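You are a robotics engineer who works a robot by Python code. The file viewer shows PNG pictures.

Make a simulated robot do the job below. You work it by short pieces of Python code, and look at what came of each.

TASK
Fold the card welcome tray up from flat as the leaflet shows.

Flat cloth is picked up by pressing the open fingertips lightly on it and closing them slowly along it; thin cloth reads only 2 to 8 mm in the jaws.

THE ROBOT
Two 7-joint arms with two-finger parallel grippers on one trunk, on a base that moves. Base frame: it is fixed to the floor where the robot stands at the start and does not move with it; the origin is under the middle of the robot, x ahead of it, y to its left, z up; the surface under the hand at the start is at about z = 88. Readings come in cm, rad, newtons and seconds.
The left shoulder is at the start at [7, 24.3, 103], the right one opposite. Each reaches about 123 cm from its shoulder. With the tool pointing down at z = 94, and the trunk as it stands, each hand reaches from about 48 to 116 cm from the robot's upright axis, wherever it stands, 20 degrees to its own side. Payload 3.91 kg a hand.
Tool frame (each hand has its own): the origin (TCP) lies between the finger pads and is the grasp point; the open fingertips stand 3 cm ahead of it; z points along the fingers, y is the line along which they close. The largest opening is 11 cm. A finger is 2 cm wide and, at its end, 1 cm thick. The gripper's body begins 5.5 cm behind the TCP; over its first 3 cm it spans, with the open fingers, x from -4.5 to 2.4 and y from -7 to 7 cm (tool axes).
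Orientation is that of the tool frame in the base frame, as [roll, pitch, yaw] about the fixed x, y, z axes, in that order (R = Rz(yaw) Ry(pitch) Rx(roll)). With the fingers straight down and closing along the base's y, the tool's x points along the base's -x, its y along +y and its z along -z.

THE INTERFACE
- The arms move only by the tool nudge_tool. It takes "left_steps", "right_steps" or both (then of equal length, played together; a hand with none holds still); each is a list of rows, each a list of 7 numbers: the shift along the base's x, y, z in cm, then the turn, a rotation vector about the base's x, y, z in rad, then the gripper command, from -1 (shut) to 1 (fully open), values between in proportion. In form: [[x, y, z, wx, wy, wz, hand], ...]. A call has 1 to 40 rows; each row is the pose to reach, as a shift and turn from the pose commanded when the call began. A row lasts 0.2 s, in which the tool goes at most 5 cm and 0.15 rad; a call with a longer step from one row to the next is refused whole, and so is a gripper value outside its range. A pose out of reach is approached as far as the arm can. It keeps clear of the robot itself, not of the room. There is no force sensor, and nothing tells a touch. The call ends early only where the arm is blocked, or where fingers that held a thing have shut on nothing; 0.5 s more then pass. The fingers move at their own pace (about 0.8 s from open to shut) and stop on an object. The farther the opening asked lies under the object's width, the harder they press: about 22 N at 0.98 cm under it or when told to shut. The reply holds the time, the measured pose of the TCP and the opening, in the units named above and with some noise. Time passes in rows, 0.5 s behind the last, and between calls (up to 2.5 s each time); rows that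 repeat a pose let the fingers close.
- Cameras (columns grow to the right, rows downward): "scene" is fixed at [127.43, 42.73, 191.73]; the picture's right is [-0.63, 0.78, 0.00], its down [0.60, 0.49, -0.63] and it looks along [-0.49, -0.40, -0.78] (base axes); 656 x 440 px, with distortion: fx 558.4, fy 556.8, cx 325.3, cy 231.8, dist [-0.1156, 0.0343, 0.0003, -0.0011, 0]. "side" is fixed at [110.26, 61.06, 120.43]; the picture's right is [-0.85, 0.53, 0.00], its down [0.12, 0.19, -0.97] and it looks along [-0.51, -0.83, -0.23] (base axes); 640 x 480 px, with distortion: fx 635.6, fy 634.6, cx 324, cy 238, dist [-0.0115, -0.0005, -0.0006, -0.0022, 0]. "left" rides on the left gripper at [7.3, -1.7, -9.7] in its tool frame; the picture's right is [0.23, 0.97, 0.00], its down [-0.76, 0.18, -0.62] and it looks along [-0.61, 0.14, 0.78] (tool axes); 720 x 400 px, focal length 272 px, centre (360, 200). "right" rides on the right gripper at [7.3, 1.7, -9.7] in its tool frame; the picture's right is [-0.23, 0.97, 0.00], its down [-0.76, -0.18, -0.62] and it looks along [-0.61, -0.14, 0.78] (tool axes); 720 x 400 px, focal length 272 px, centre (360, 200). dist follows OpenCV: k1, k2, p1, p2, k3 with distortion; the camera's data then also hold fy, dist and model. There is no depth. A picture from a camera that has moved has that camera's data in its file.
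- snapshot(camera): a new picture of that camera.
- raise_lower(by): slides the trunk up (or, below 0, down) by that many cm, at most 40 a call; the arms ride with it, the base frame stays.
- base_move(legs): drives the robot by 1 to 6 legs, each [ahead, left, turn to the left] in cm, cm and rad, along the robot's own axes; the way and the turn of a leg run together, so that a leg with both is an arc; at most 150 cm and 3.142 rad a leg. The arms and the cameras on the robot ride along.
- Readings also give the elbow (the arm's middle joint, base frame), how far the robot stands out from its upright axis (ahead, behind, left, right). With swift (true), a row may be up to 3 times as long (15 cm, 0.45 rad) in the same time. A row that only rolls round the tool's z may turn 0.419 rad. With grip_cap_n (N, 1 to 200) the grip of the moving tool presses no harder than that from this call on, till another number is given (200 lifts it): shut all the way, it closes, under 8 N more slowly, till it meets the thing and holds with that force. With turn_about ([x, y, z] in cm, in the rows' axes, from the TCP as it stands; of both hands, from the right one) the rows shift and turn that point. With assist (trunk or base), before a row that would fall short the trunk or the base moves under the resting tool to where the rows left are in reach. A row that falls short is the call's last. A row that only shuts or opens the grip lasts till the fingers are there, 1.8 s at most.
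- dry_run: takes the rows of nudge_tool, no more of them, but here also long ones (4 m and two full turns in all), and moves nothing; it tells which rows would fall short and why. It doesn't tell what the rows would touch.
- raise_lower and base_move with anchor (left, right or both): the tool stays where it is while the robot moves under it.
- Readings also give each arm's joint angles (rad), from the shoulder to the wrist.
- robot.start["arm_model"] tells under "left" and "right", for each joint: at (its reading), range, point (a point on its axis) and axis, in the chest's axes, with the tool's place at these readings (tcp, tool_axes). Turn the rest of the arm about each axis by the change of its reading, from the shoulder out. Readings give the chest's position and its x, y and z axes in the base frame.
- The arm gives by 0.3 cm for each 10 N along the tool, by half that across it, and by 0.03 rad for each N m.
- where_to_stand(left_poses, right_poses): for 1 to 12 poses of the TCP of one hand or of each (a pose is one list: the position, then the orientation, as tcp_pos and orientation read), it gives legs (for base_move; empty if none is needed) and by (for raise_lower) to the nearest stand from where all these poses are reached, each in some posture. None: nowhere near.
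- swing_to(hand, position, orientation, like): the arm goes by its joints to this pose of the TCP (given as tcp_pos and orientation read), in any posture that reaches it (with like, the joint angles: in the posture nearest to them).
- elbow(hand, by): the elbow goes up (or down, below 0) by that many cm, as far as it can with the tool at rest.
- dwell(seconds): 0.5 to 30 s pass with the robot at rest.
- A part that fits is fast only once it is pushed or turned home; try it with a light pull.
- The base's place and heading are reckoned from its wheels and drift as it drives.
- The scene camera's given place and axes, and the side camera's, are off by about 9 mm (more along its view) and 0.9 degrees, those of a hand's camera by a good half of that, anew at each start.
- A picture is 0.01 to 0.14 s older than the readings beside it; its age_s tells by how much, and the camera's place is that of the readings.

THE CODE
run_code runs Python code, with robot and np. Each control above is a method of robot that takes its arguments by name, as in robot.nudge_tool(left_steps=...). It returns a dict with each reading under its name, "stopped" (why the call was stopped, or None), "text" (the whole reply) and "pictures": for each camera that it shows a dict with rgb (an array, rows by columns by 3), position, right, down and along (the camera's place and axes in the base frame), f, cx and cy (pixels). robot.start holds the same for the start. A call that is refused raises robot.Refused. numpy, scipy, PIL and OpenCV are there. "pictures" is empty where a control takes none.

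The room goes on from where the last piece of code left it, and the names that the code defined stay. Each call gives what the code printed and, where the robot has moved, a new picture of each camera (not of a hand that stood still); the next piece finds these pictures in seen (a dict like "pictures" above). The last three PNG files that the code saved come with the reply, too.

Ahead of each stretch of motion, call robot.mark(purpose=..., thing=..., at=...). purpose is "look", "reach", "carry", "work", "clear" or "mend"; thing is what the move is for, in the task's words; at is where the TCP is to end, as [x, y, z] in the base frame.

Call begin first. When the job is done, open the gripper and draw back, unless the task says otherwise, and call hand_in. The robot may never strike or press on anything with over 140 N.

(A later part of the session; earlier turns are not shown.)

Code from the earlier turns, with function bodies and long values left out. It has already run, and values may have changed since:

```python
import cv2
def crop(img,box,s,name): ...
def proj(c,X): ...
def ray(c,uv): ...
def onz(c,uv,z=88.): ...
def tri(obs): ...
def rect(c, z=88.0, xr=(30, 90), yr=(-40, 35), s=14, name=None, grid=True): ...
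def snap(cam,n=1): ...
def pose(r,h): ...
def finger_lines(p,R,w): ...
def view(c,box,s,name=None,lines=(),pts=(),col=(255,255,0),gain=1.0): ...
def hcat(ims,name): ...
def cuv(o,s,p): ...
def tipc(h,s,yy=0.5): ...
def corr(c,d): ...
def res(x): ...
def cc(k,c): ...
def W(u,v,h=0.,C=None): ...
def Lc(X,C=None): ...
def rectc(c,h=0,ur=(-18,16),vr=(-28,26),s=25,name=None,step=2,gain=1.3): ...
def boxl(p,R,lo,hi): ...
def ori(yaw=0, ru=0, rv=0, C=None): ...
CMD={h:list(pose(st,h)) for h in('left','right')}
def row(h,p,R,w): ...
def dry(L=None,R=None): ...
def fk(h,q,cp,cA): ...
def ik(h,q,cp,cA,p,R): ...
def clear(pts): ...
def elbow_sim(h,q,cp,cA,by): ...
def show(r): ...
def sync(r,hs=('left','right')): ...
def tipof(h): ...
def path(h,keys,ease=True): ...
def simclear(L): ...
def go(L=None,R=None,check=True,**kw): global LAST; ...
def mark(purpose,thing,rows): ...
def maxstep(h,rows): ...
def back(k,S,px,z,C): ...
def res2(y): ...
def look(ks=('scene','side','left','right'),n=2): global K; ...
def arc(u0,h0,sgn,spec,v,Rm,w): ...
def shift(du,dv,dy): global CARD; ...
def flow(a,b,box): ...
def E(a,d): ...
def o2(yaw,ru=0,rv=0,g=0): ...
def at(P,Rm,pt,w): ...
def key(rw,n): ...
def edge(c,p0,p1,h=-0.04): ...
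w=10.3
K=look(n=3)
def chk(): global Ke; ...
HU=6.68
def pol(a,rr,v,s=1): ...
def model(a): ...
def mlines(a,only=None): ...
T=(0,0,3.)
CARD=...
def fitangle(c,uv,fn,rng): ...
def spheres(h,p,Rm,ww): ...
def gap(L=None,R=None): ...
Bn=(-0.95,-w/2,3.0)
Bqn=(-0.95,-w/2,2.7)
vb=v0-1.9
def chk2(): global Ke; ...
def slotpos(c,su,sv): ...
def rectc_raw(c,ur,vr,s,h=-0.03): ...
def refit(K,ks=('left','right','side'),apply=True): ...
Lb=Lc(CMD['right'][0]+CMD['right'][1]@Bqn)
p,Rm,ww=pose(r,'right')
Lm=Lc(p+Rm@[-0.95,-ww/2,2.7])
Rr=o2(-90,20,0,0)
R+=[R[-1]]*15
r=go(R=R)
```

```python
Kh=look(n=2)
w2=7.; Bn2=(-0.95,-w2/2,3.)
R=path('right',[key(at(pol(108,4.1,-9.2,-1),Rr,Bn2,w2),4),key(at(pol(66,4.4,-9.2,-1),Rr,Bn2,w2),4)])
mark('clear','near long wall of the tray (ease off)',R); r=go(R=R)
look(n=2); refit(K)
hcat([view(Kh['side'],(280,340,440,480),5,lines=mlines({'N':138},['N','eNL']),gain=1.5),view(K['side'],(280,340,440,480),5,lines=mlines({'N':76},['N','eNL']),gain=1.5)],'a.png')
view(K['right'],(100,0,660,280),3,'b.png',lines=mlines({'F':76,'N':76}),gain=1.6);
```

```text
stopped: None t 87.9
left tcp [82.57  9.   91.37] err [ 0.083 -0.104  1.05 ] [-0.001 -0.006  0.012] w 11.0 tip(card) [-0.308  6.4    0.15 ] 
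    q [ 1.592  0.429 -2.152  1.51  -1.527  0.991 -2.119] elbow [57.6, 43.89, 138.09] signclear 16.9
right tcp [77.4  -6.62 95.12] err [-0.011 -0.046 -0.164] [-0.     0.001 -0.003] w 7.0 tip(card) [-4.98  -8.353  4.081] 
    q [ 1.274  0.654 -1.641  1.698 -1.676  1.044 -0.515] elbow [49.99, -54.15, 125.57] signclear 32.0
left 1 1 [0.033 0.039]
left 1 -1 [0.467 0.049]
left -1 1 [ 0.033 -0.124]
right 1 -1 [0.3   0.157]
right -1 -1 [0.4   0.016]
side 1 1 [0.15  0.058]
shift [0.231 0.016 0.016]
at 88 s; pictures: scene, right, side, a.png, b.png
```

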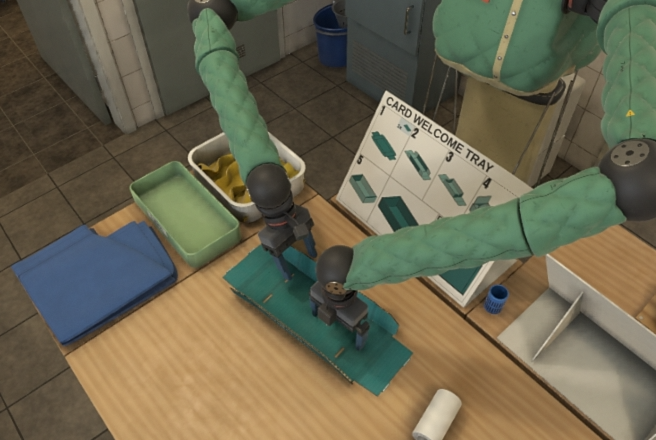

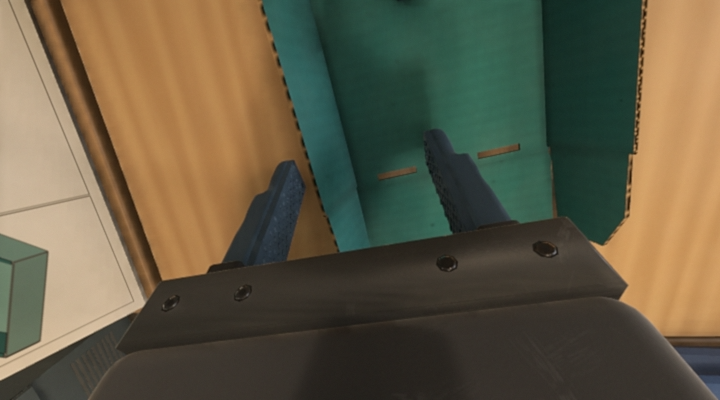

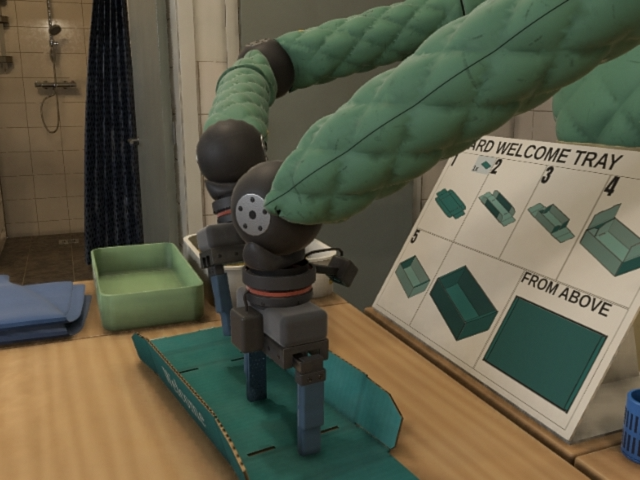

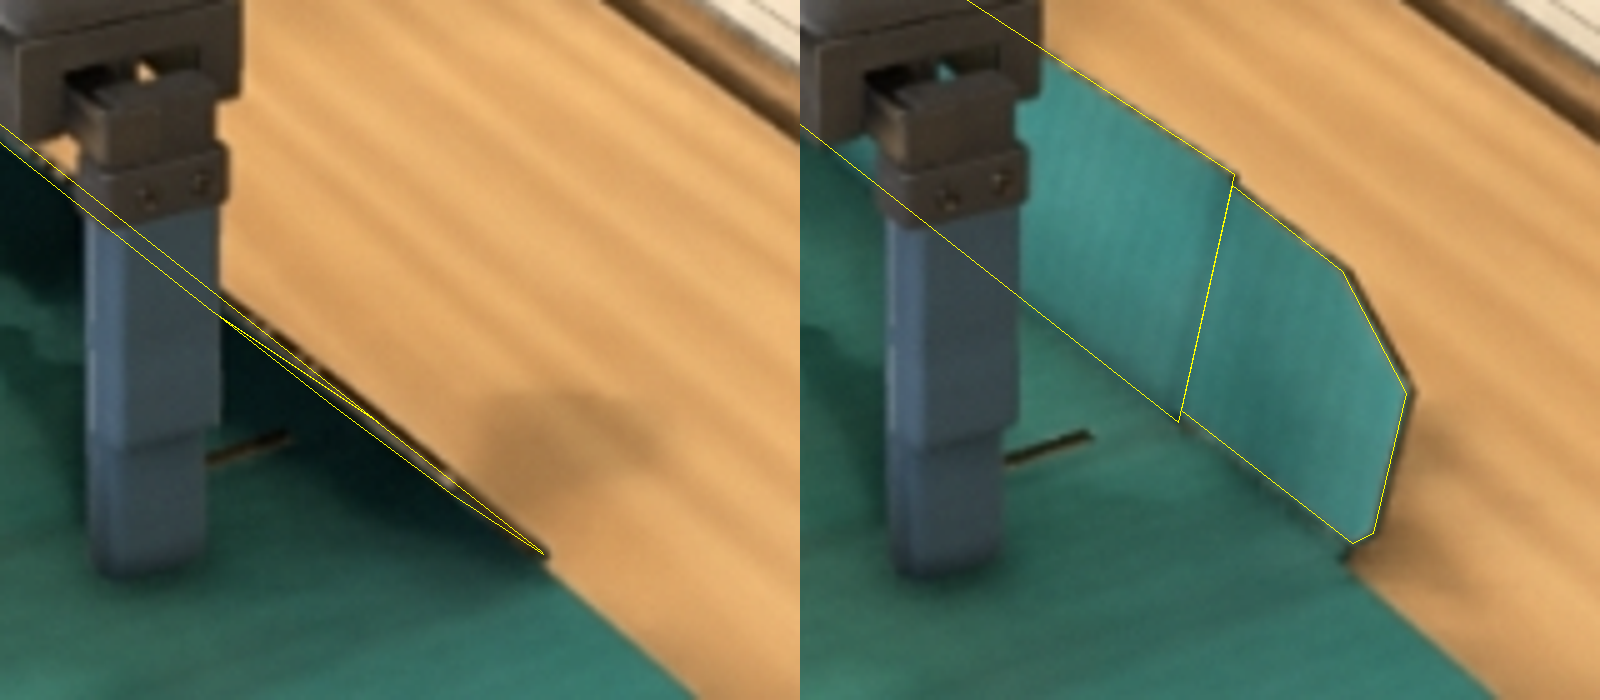

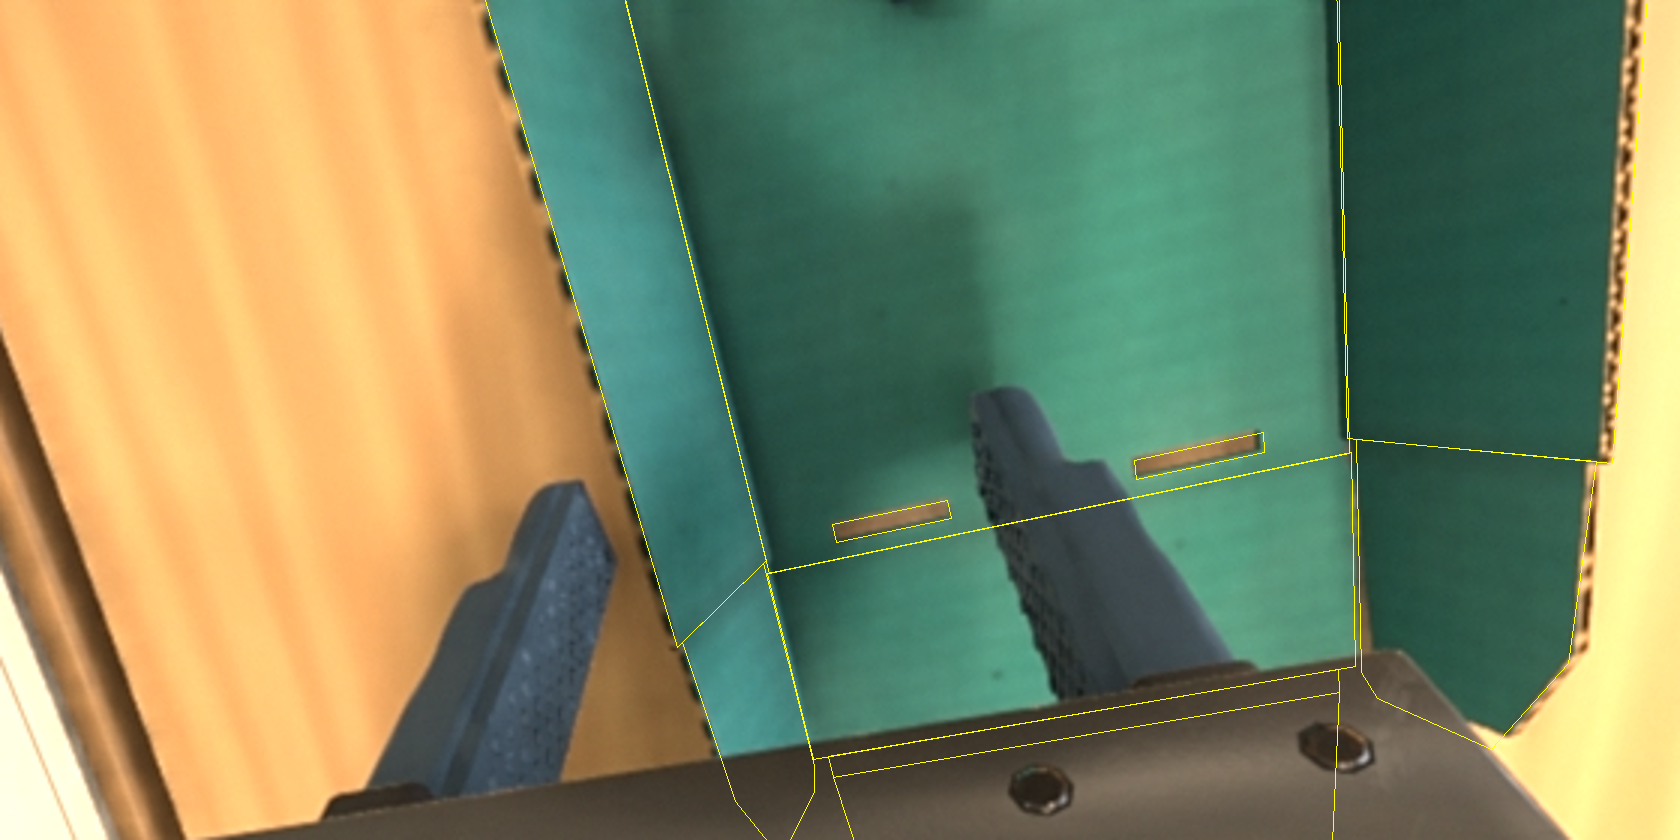

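```python
R=path('right',[key(at(pol(104,4.1,-9.2,-1),Rr,Bn2,w2),4),key(at(pol(138,4.1,-9.2,-1),Rr,Bn2,w2),4)])
mark('work','near long wall of the tray (set the crease)',R); r=go(R=R)
r=robot.dwell(seconds=10); show(r); Kh=look(('side',),2)
R=path('right',[key(at(pol(104,4.1,-9.2,-1),Rr,Bn2,w2),4),key(at(pol(74,4.8,-9.2,-1),Rr,Bn2,w2),3),key(at((-8.0,-9.2,5.9),Rr,Bn2,w2),2)])
mark('clear','near long wall of the tray',R); r=go(R=R)
look(n=2); refit(K)
hcat([view(Kh['side'],(280,340,440,480),5,lines=mlines({'N':138},['N','eNL']),gain=1.5),view(K['side'],(280,340,440,480),5,lines=mlines({'N':76},['N','eNL']),gain=1.5)],'a.png')
view(K['right'],(100,0,660,280),3,'b.png',lines=mlines({'F':76,'N':76}),gain=1.6);
```

```text
stopped: None t 89.8
left tcp [82.57  9.   91.37] err [ 0.083 -0.104  1.05 ] [-0.001 -0.007  0.01 ] w 11.0 tip(card) [-0.434  6.392  0.15 ] 
    q [ 1.588  0.428 -2.154  1.508 -1.527  0.99  -2.119] elbow [57.45, 43.97, 138.47] signclear 16.8
right tcp [82.59 -6.77 94.17] err [-0.031  0.017  0.163] [ 0.002  0.01  -0.004] w 7.1 tip(card) [-0.174 -8.341  3.133] 
    q [ 1.272  0.599 -1.63   1.548 -1.609  1.049 -0.627] elbow [51.75, -51.52, 125.25] signclear 33.4
stopped: None t 99.8
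left tcp [82.56  9.   91.37] err [ 0.073 -0.104  1.05 ] [-0.001 -0.007  0.01 ] w 11.0 tip(card) [-0.444  6.392  0.15 ] 
    q [ 1.588  0.428 -2.154  1.508 -1.527  0.99  -2.121] elbow [57.45, 43.97, 138.47] signclear 16.8
right tcp [82.6  -6.77 94.15] err [-0.021  0.017  0.143] [ 0.     0.012 -0.004] w 7.09 tip(card) [-0.17  -8.346  3.111] 
    q [ 1.272  0.597 -1.63   1.546 -1.607  1.051 -0.627] elbow [51.75, -51.52, 125.25] signclear 33.4
stopped: None t 102.1
left tcp [82.56  9.   91.37] err [ 0.073 -0.104  1.05 ] [-0.001 -0.007  0.01 ] w 11.0 tip(card) [-0.444  6.392  0.15 ] 
    q [ 1.59   0.429 -2.154  1.51  -1.527  0.99  -2.121] elbow [57.45, 43.97, 138.47] signclear 16.8
right tcp [78.22 -6.8  97.29] err [-0.035 -0.087  0.026] [ 0.     0.002 -0.003] w 6.99 tip(card) [-4.523 -8.451  6.251] 
    q [ 1.295  0.656 -1.628  1.695 -1.651  1.065 -0.524] elbow [50.39, -54.51, 126.63] signclear 33.0
left 1 1 [-0.05 -0.04]
left 1 -1 [ 0.083 -0.026]
left -1 1 [-0.033 -0.083]
right -1 -1 [0.033 0.012]
side 1 1 [ 0.067 -0.016]
shift [ 0.026 -0.034  0.003]
at 102 s; pictures: scene, right, side, a.png, b.png
```

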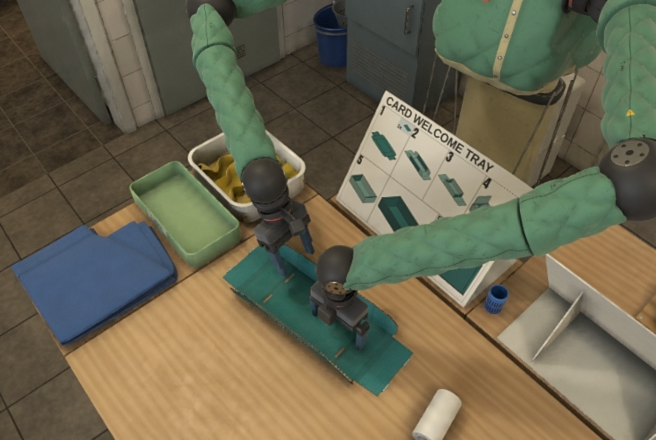

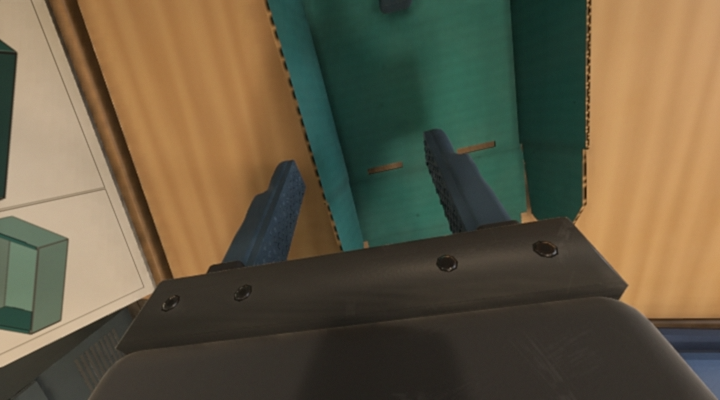

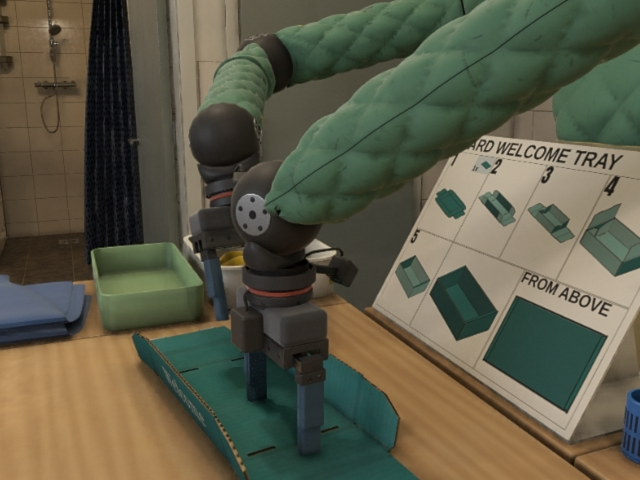

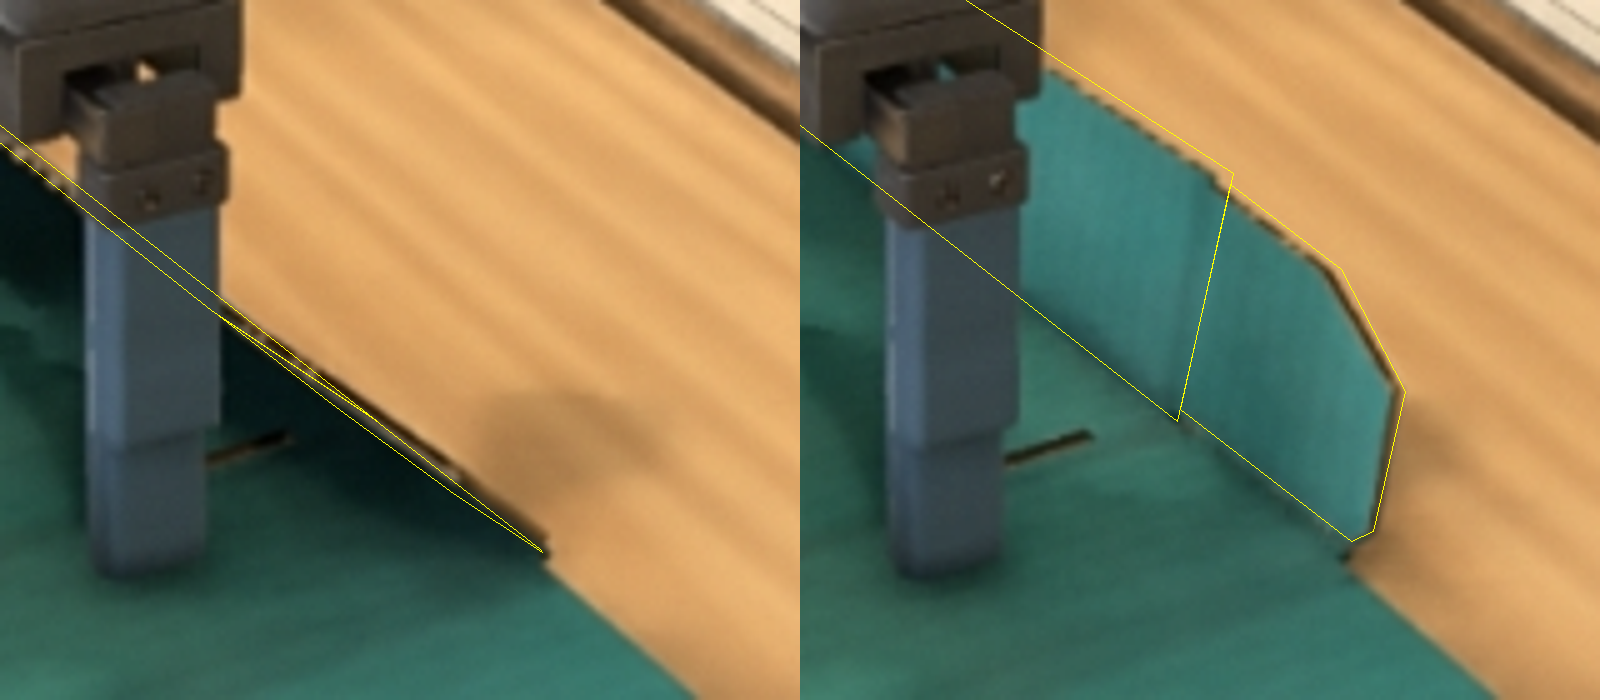

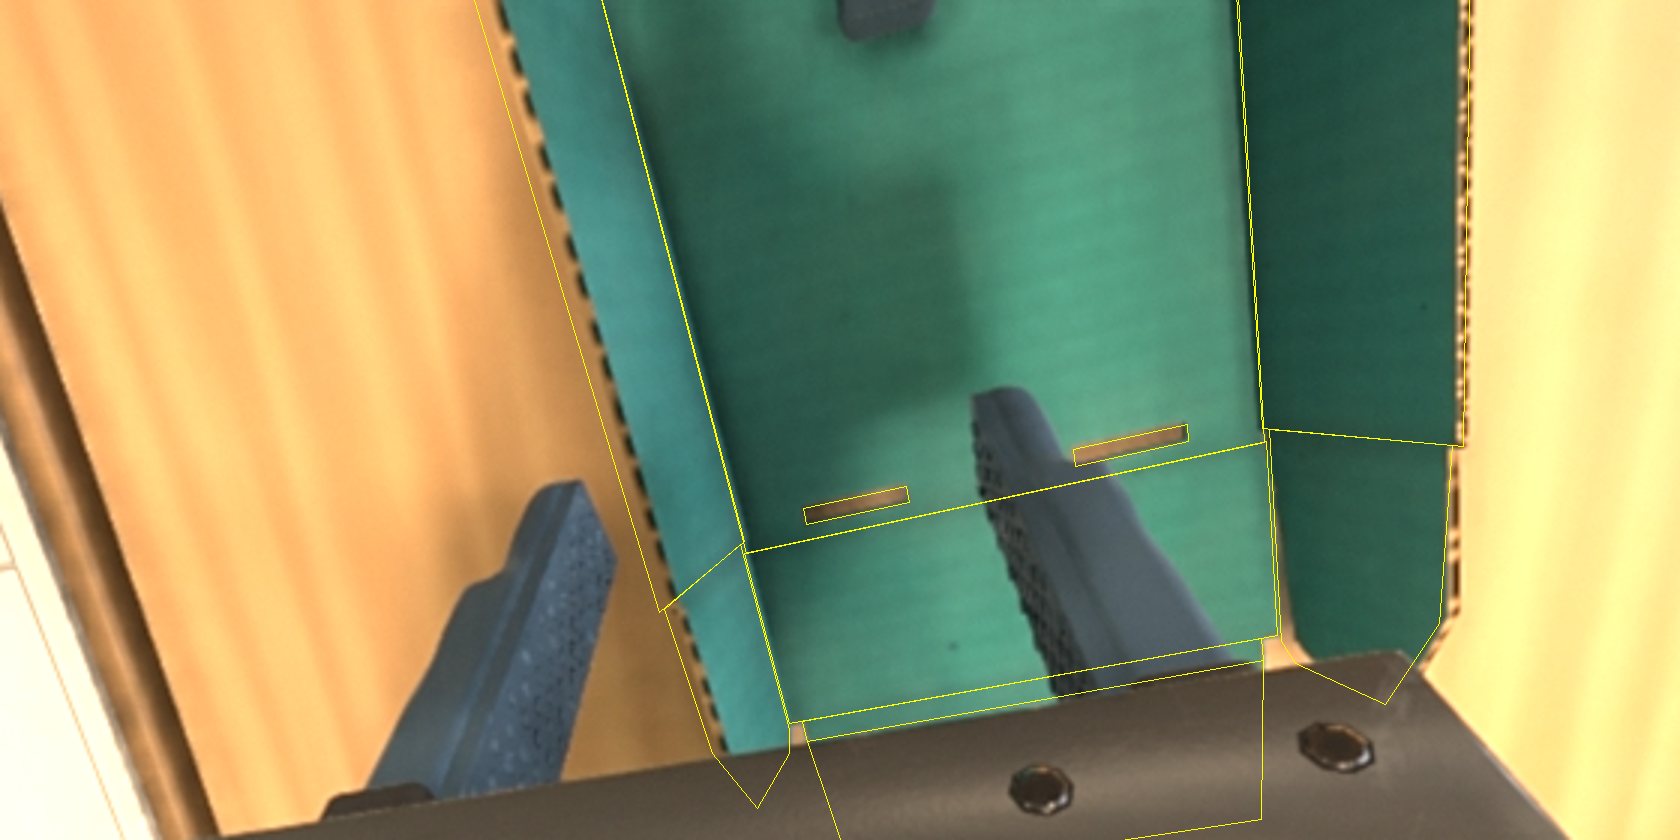

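```python
Bf2=(-0.95,w2/2,3.)
R=path('right',[key(at((8.0,-9.2,5.8),Rr,Bf2,w2),5),key(at(pol(70,4.4,-9.2),Rr,Bf2,w2),2),key(at(pol(104,4.1,-9.2),Rr,Bf2,w2),3),key(at(pol(140,4.1,-9.2),Rr,Bf2,w2),4)]); R+=[R[-1]]*14
L=path('left',[(tipof('left')+[0,0,0.45],CMD['left'][1],11,4)])
print(maxstep('right',R),gap(None,R),[np.round(Lc(p+Rm@Bf2),1) for p,Rm,ww in R[3:9]])
mark('work','far long wall of the tray (set the crease)',R); r=go(L,R)
look(n=2); refit(K)
view(K['side'],(110,290,450,480),5,'a.png',lines=mlines({'F':139,'N':81}),gain=1.5);
```

```text
(np.float64(2.6426461563203767), 8.673617379884032e-19) 5.41 [array([ 7. , -9.2,  5.8]), array([ 8. , -9.2,  5.8]), array([ 8.1, -9.2,  4.9]), array([ 8.2, -9.2,  4. ]), array([ 7.7, -9.2,  4. ]), array([ 6.6, -9.2,  3.9])]
stopped: None t 107.7
left tcp [82.56  8.96 91.21] err [ 0.073 -0.144  0.44 ] [-0.001 -0.002 -0.004] w 10.97 tip(card) [-0.466  6.388 -0.01 ] 
    q [ 1.592  0.431 -2.152  1.515 -1.525  0.993 -2.133] elbow [57.45, 44.07, 138.08] signclear 16.8
right tcp [82.87 -6.74 94.  ] err [ 0.022 -0.037  0.101] [ 0.001 -0.006 -0.005] w 7.09 tip(card) [ 0.102 -8.276  2.962] 
    q [ 1.271  0.597 -1.627  1.548 -1.625  1.044 -0.623] elbow [51.57, -51.43, 124.77] signclear 33.1
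left 1 1 [ 0.033 -0.187]
left 1 -1 [-0.183 -0.037]
left -1 1 [-0.033 -0.126]
shift [-0.088 -0.108 -0.008]
at 108 s; pictures: scene, right, side, a.png
```

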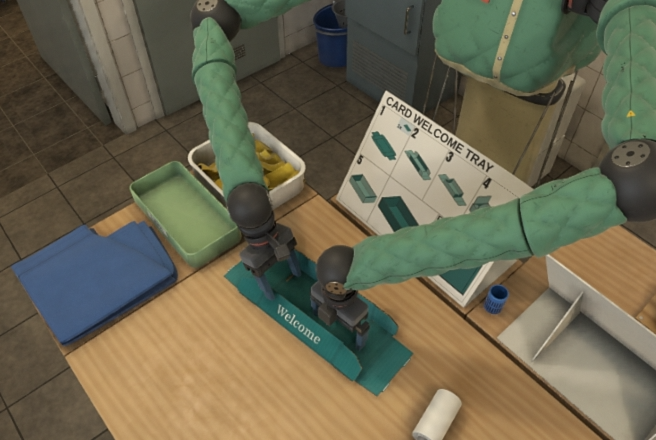

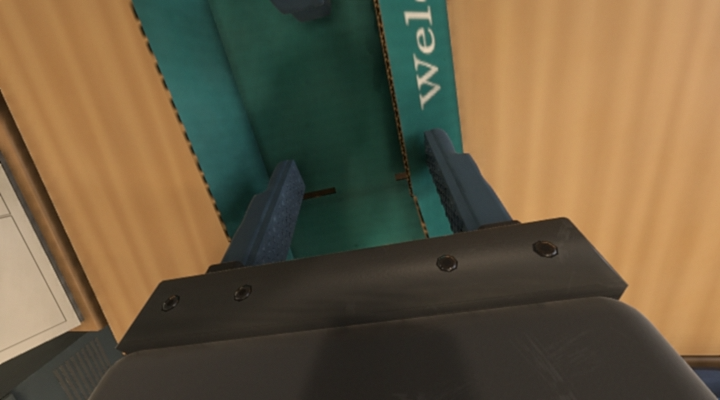

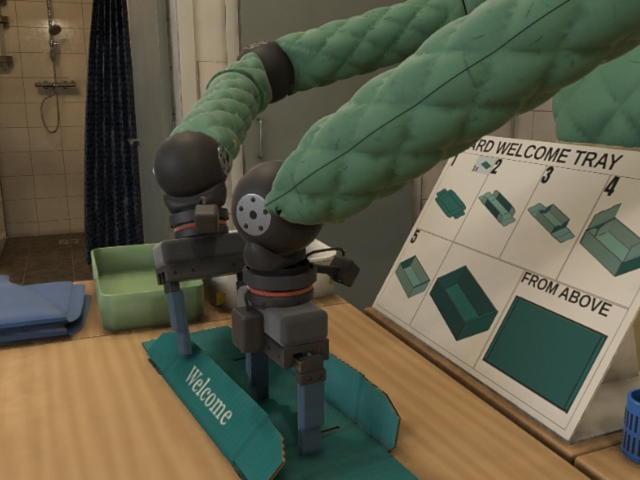

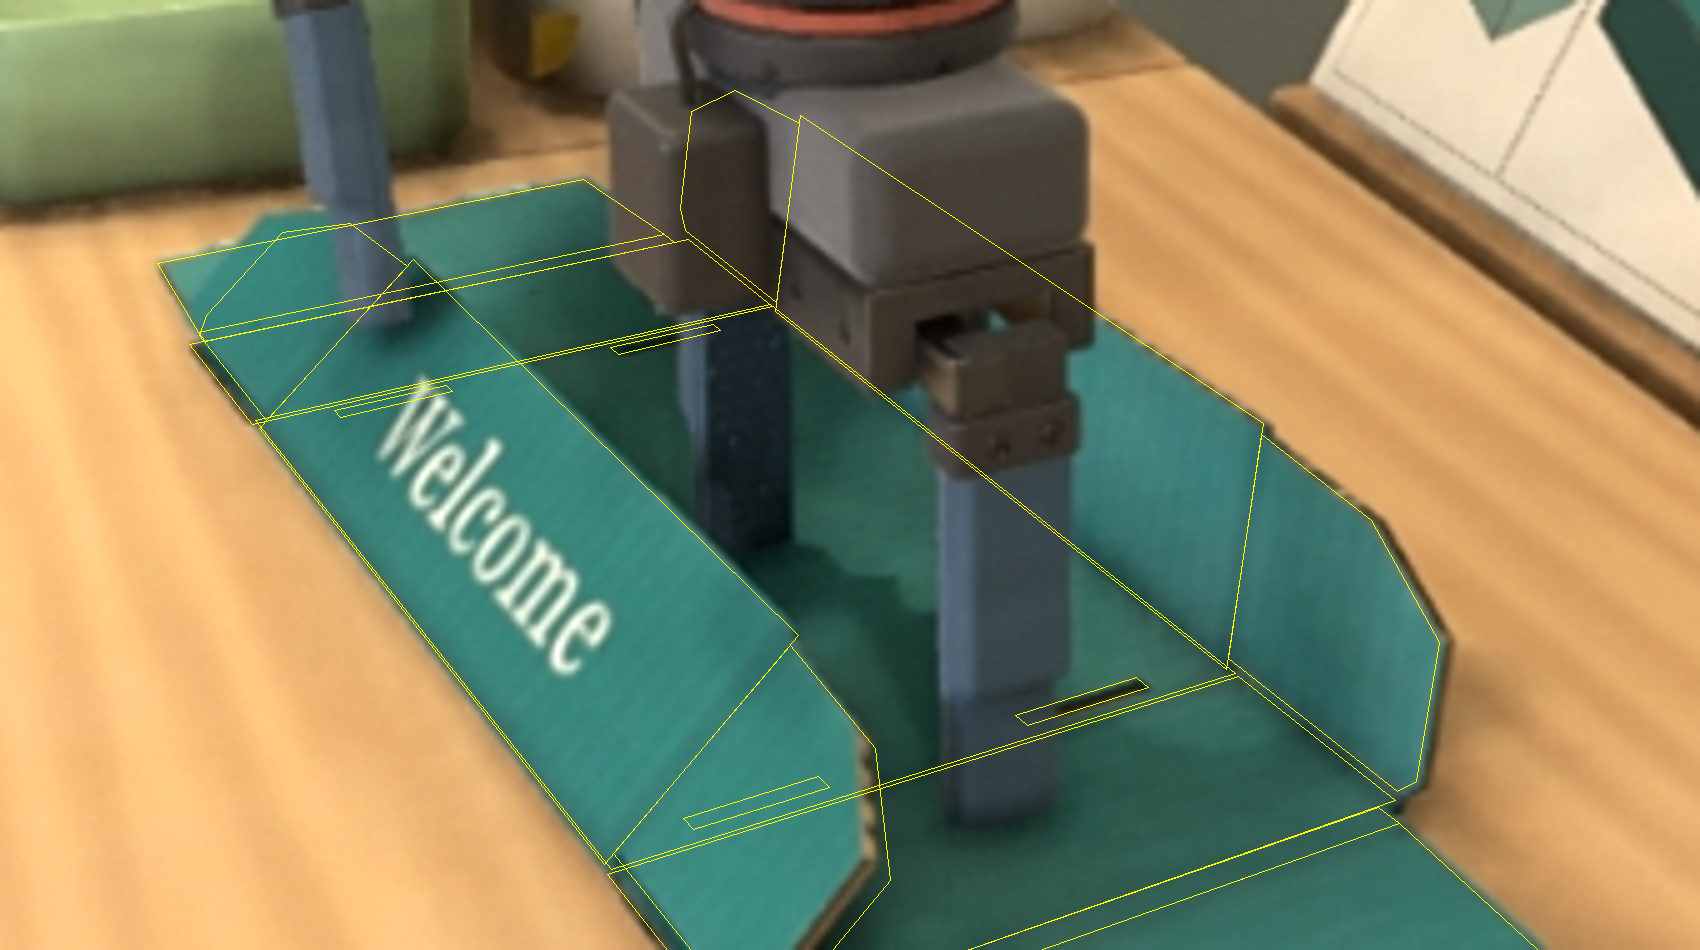

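```python
def ek(u,v,g,ww,n,h=2.3,ru=18): return key(at((u,v,h),o2(-90,ru,0,g),(0.95,ww/2,3.),ww),n)
R=path('right',[key(at(pol(108,4.0,-9.2),Rr,Bf2,w2),3),ek(8.2,-8.3,0,9,4,3.4,20),ek(8.4,-13.8,6,11,4),ek(5.5,-14.0,22,11,4),ek(2.2,-13.0,25,11,4),ek(2.6,-12.5,12,11,4)])
print(maxstep('right',R),gap(None,R))
print([np.round(Lc(p+Rm@[0.95,-ww/2,3]),1) for p,Rm,ww in R[11:]])
mark('work','right-hand ears of the tray (fold in)',R); r=go(R=R)
```

```text
(np.float64(1.9149828178255233), 0.08672400006686626) 5.96
[array([ -2.9, -15.9,   2.3]), array([ -3.5, -16.9,   2.3]), array([ -4.1, -17.7,   2.3]), array([ -4.7, -18.1,   2.3]), array([ -5.5, -18.2,   2.3]), array([ -6.5, -18.1,   2.3]), array([ -7.4, -17.9,   2.3]), array([ -7.8, -17.6,   2.3]), array([ -7.9, -17.1,   2.3]), array([ -8. , -16.1,   2.3]), array([ -8.1, -15.2,   2.3]), array([ -8.2, -14.8,   2.3])]
stopped: None t 112.8
left tcp [82.55  8.96 91.21] err [ 0.063 -0.144  0.44 ] [ 0.    -0.003 -0.005] w 10.98 tip(card) [-0.436  6.495 -0.01 ] 
    q [ 1.59   0.431 -2.152  1.513 -1.525  0.993 -2.135] elbow [57.45, 44.07, 138.08] signclear 16.8
right tcp [ 80.03 -12.92  93.08] err [-0.085 -0.     0.   ] [-0.001  0.    -0.002] w 10.8 tip(card) [ -2.676 -14.532   2.006] 
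    q [ 1.265  0.688 -1.639  1.597 -1.578  1.103 -0.894] elbow [48.77, -55.61, 125.44] signclear 35.3
at 113 s; pictures: scene, right, side
```

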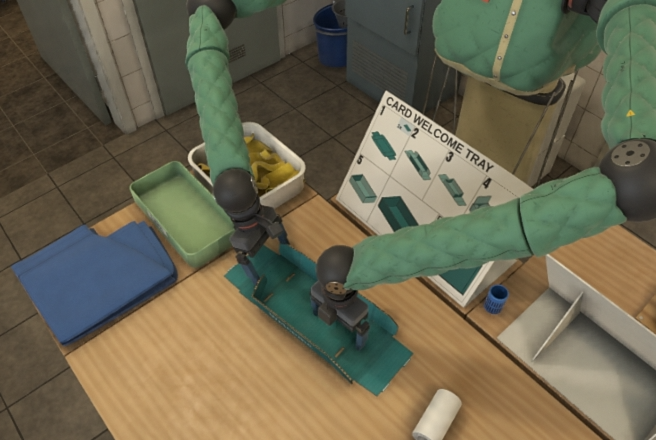

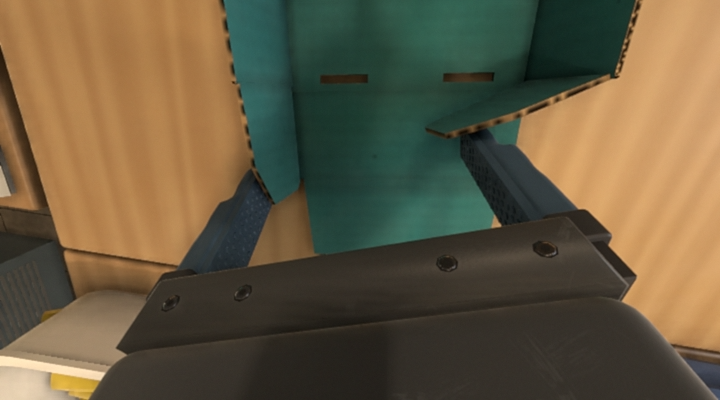

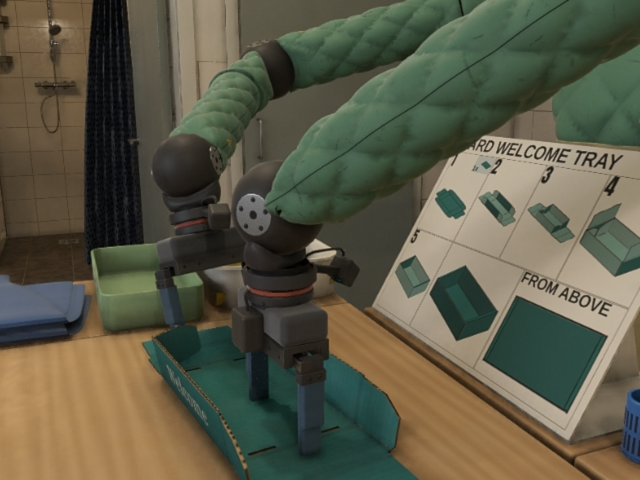

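```python
R=path('right',[ek(3.8,-12.8,0,7.6,5),ek(2.9,-10.5,0,5.8,3),ek(3.2,-8.0,0,6.4,3,ru=20),ek(3.7,-6.6,0,7.4,3,ru=22)]); R+=[R[-1]]*11
print(maxstep('right',R),gap(None,R))
mark('work','right-hand ears of the tray (fold in)',R); r=go(R=R)
look(n=2)
view(K['right'],(100,0,660,280),3,'b.png',lines=mlines({'F':80,'N':80,'eFR':150,'eNR':150}),gain=1.6);
```

```text
(np.float64(0.891720560900954), 0.061994095030838636) 5.89
stopped: None t 118.3
left tcp [82.55  8.95 91.21] err [ 0.063 -0.154  0.44 ] [ 0.    -0.003 -0.003] w 10.98 tip(card) [-0.436  6.485 -0.01 ] 
    q [ 1.592  0.431 -2.152  1.513 -1.525  0.993 -2.135] elbow [57.45, 44.07, 138.08] signclear 16.9
right tcp [82.73 -6.2  92.85] err [ 0.066 -0.055 -0.096] [-0.001  0.008  0.002] w 7.15 tip(card) [ 0.043 -7.537  1.847] 
    q [ 1.25   0.592 -1.618  1.532 -1.599  1.021 -0.663] elbow [51.76, -51.16, 123.95] signclear 32.9
at 118 s; pictures: scene, right, side, b.png
```

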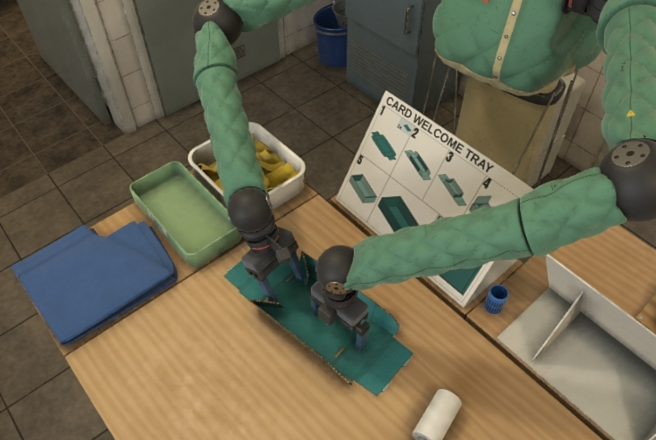

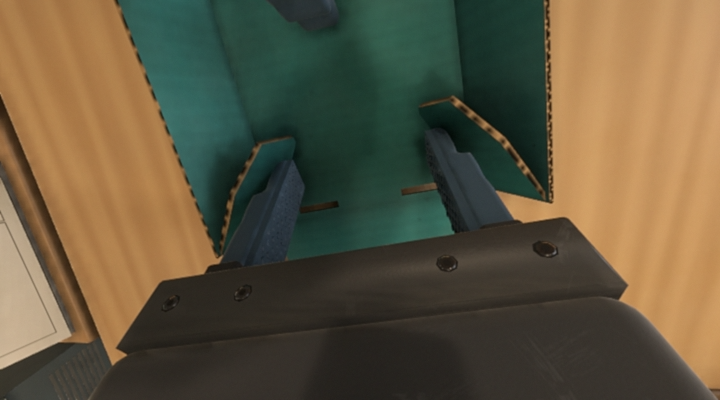

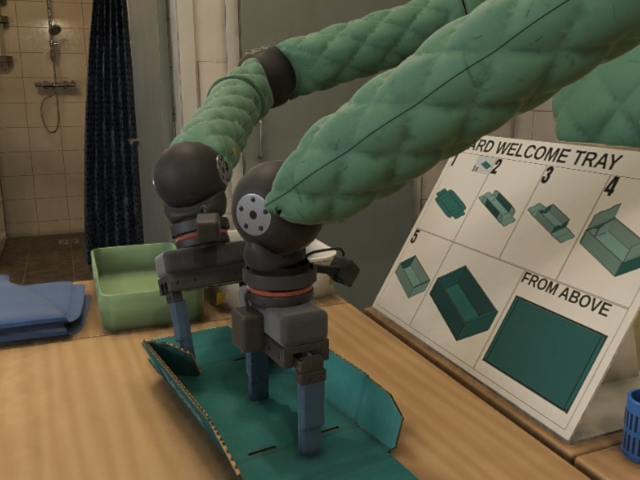

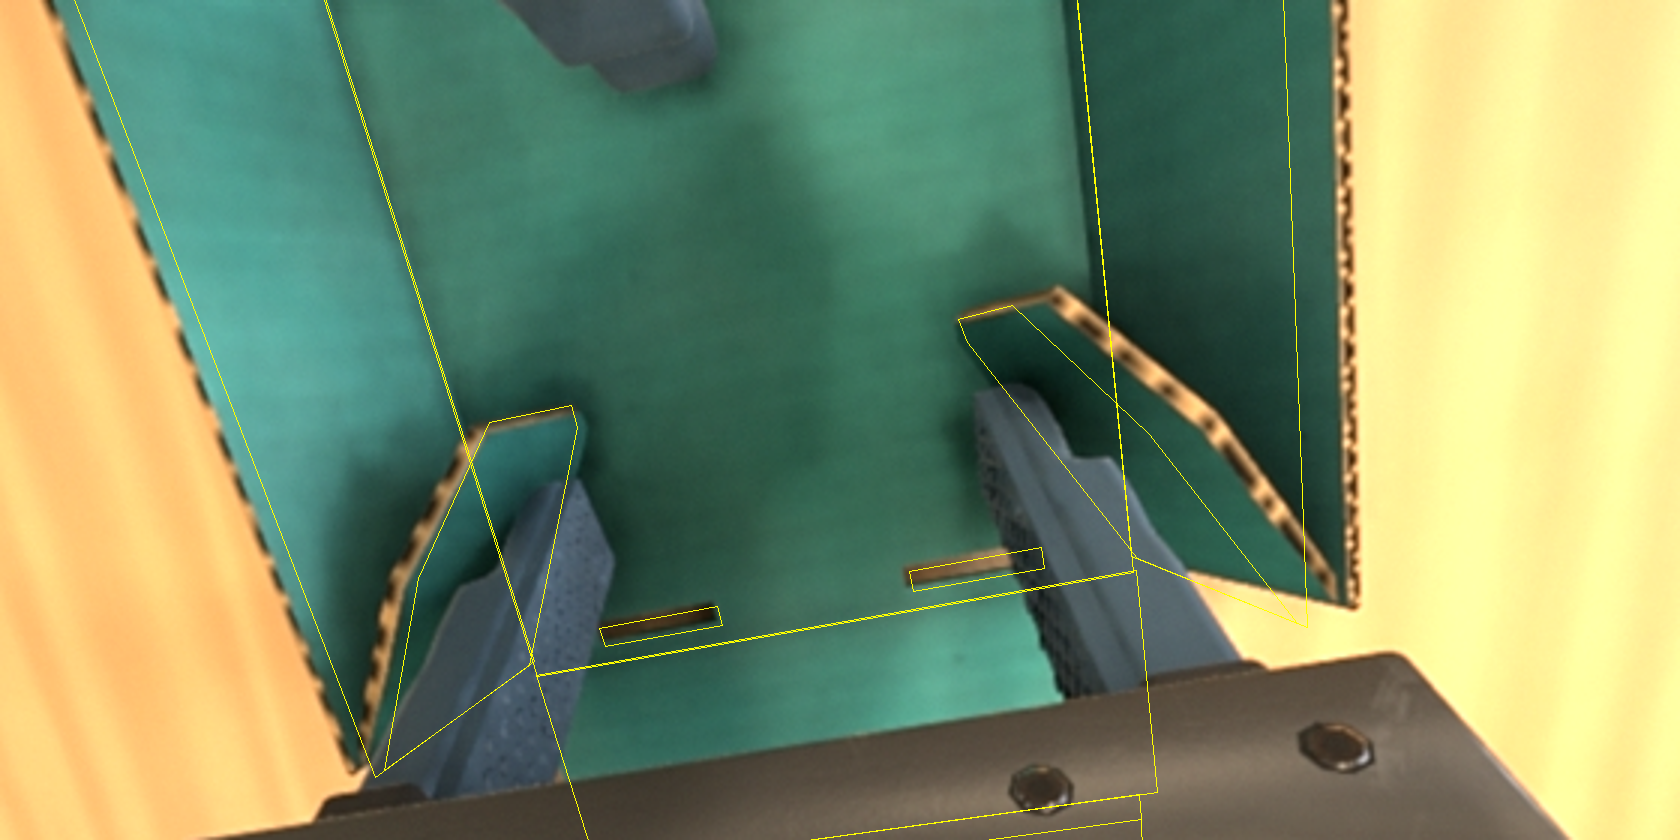

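```python
RH=o2(-90,25)
R=path('right',[key(at((0,-6.8,1.9),o2(-90,23),T,1.5),4),key(at((0,-3.6,1.4),RH,T,1.5),3),key(at((0,-2.8,0.8),RH,T,4.5),3),key(at((0,-2.8,0.0),RH,T,4.5),2)])
print(maxstep('right',R),gap(None,R))
mark('reach','card welcome tray (hold its floor)',R); r=go(R=R)
look(n=2); refit(K)
ST={'F':80,'N':80,'eFR':85,'eNR':85}
view(K['side'],(110,290,450,480),5,'a.png',lines=mlines(ST),gain=1.5);view(K['left'],(0,0,720,300),2.4,'b.png',lines=mlines(ST),gain=1.6);
```

```text
(np.float64(1.3533737403320996), 0.015365304394810769) 1.71
stopped: None t 120.9
left tcp [82.55  8.96 91.21] err [ 0.063 -0.144  0.44 ] [ 0.    -0.003 -0.003] w 10.98 tip(card) [-0.436  6.495 -0.01 ] 
    q [ 1.59   0.429 -2.152  1.513 -1.527  0.991 -2.133] elbow [57.45, 44.07, 138.08] signclear 16.8
right tcp [82.71 -1.54 91.39] err [-0.053  0.069  0.451] [-0.001  0.001  0.002] w 4.46 tip(card) [-0.059 -2.736  0.449] 
    q [ 1.215  0.529 -1.602  1.491 -1.604  0.974 -0.658] elbow [52.29, -48.51, 122.06] signclear 31.0
left 1 1 [-0.1   -0.058]
left 1 -1 [-0.1    0.121]
left -1 1 [-0.033 -0.047]
side 1 1 [0.033 0.106]
shift [-0.059  0.013 -0.002]
at 121 s; pictures: scene, right, side, a.png, b.png
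```

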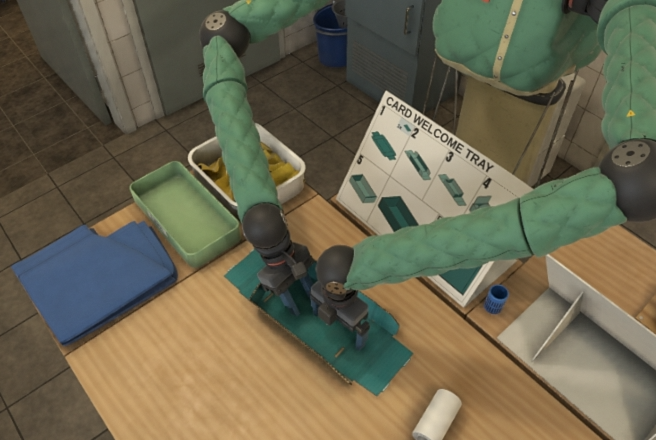

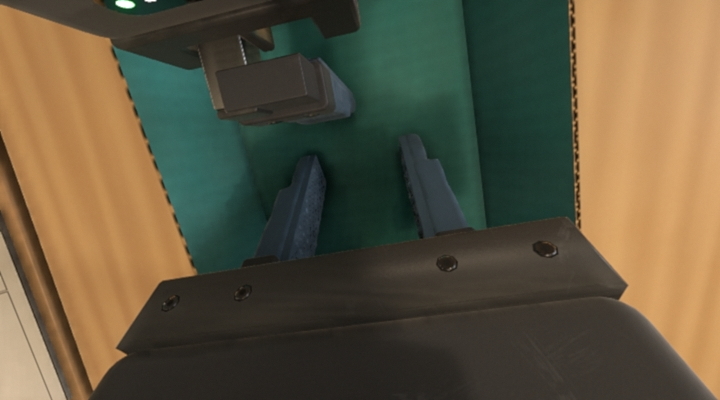

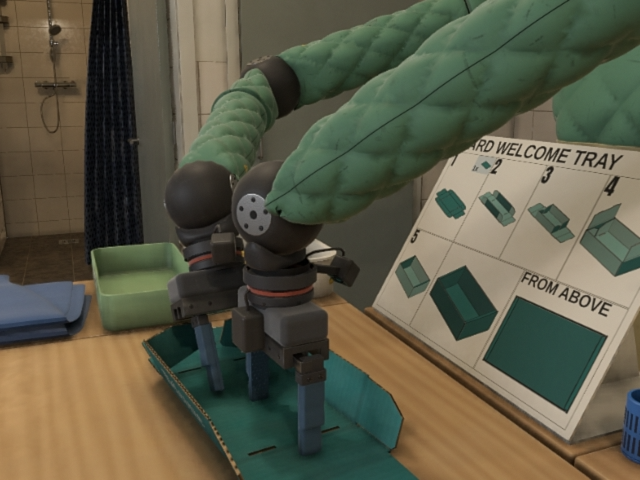

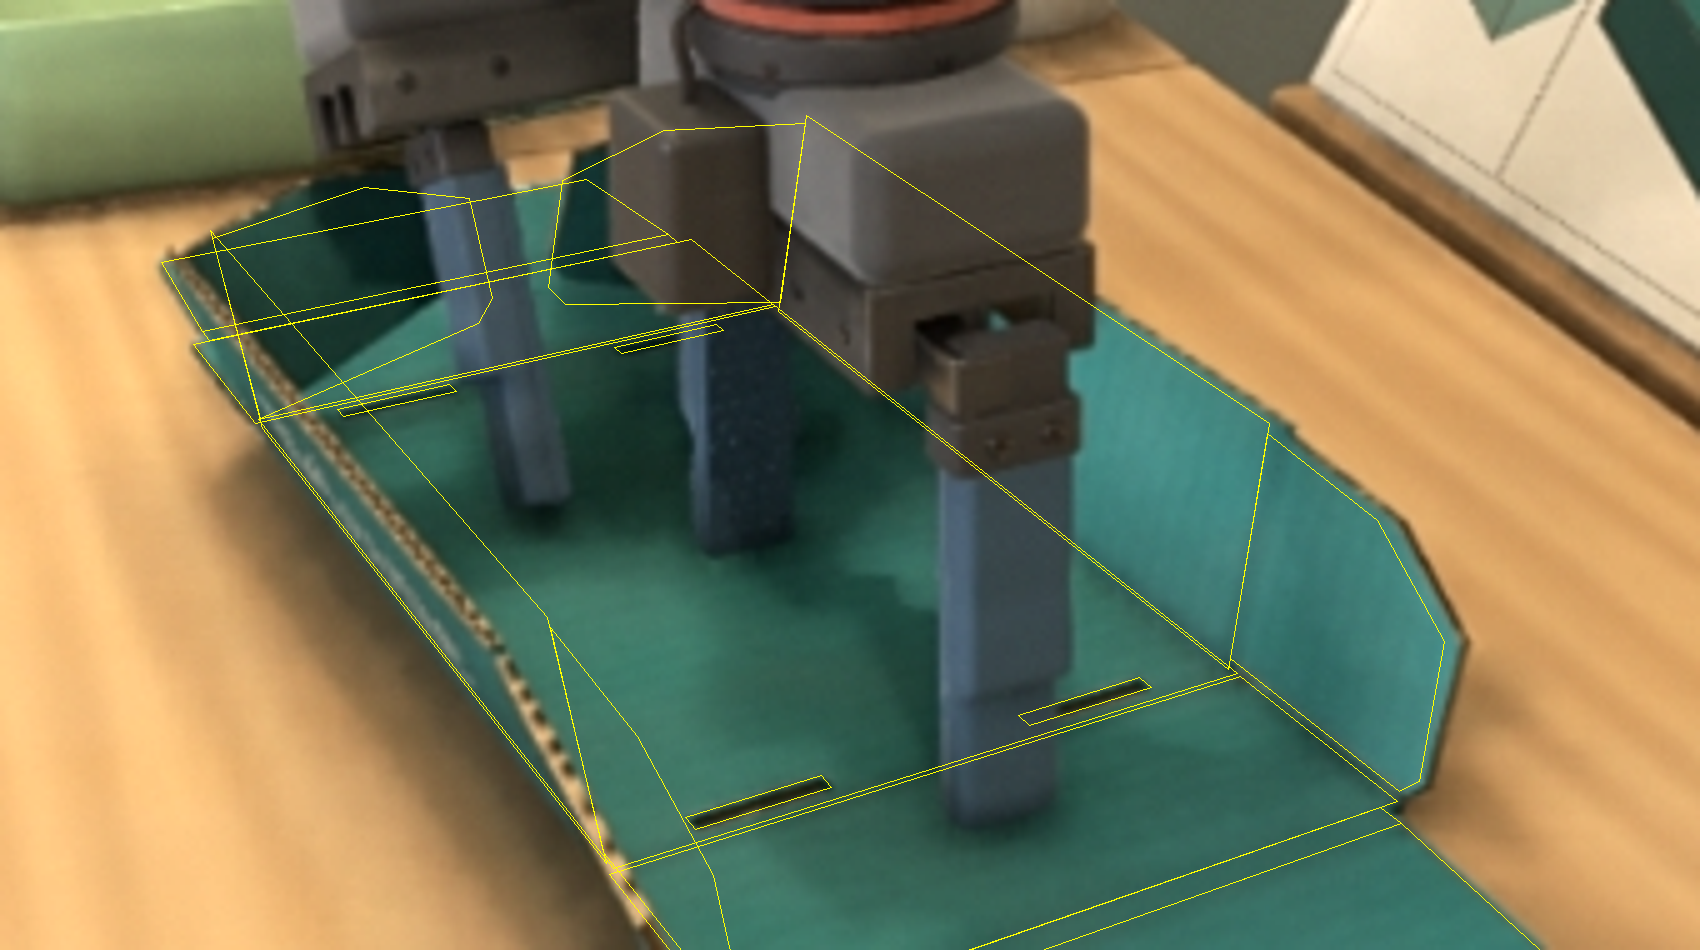

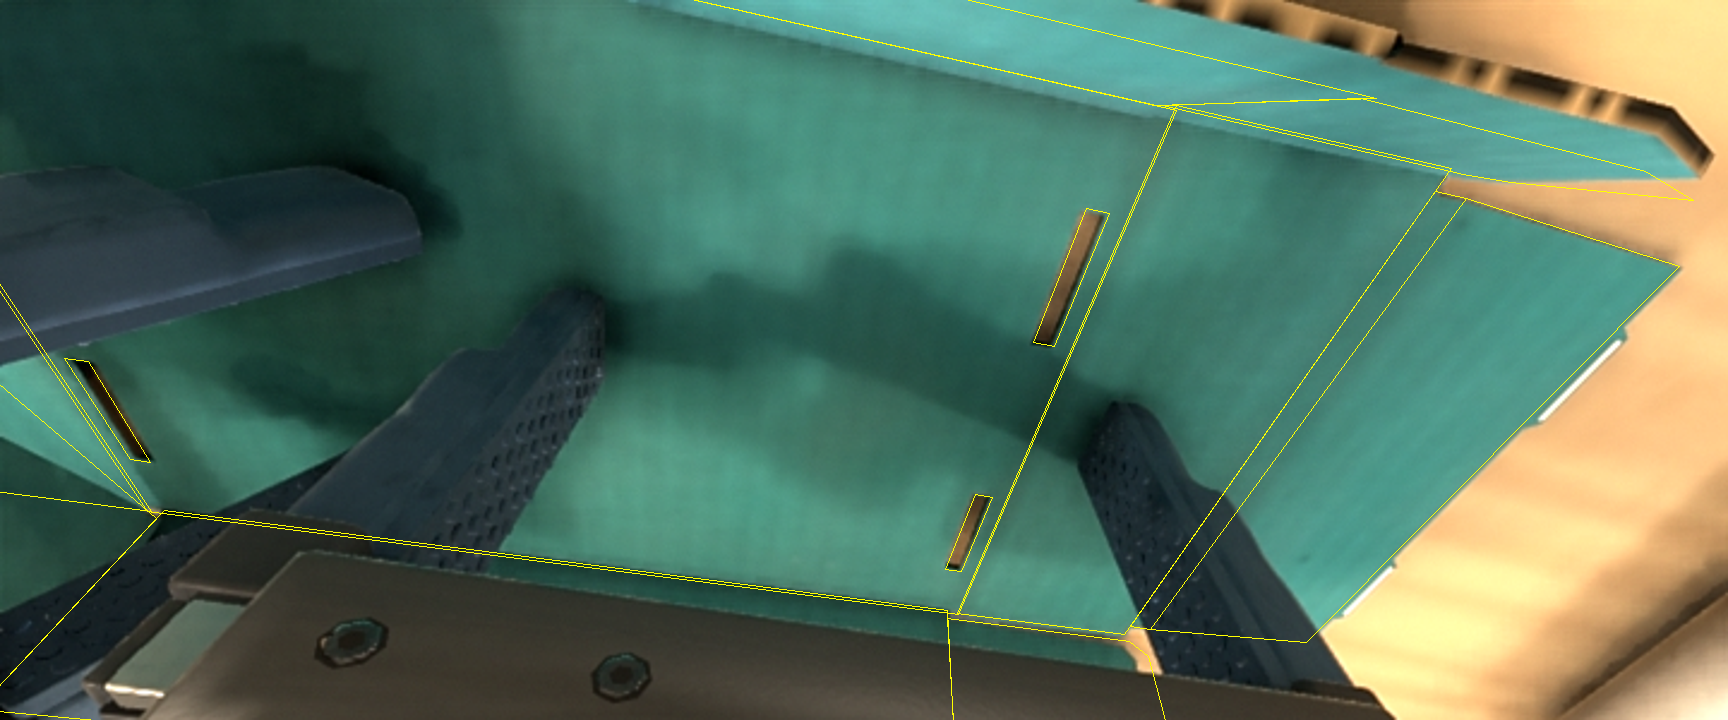

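```python
def earpt(s,b,h=0.7,rr=4.0,Hu=6.8):
    b=np.radians(b); d=np.array([-s*np.sin(b),np.cos(b)]); n=np.array([s*np.cos(b),np.sin(b)])
    c=np.array([s*Hu,10.47])+rr*d+(0.1+abs(np.cos(b))+abs(np.sin(b)))*n; return (c[0],c[1],h)
RL=o2(0)
def lk(P,n,ww=0,Rm=None): return key(at(P,RL if Rm is None else Rm,T,ww),n)
L=path('left',[lk((-0.5,6.8,1.0),2,11),lk((-2.5,11.5,4.6),4,3),lk((-6,14.3,5.8),3),lk((-9.7,14.6,5.4),3),lk((-9.7,14.6,1.3),4),lk(earpt(-1,20,0.7),3)]+[lk(earpt(-1,b),2) for b in (55,90,122,150)]); L+=[L[-1]]*11
print(maxstep('left',L),gap(L),simclear(L),earpt(-1,150))
mark('work','near left ear of the tray (fold in)',L); r=go(L)
```

```text
(np.float64(1.8907269034007956), 0.016637779222989847) 1.14 11.922843499177 (np.float64(-3.530384757729337), np.float64(7.738911086754465), 0.7)
stopped: None t 128.6
left tcp [79.35 10.14 92.02] err [-0.098 -0.153  0.1  ] [ 0.001 -0.003  0.001] w 0.0 tip(card) [-3.616  7.586  0.8  ] 
    q [ 1.576  0.496 -2.11   1.611 -1.602  1.028 -2.039] elbow [56.01, 47.37, 137.57] signclear 15.0
right tcp [82.86 -1.5  91.41] err [0.097 0.109 0.471] [0.003 0.001 0.001] w 4.44 tip(card) [ 0.153 -2.694  0.474] 
    q [ 1.216  0.529 -1.607  1.489 -1.602  0.969 -0.661] elbow [52.5, -48.4, 122.44] signclear 30.9
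at 129 s; pictures: scene, left, side
```

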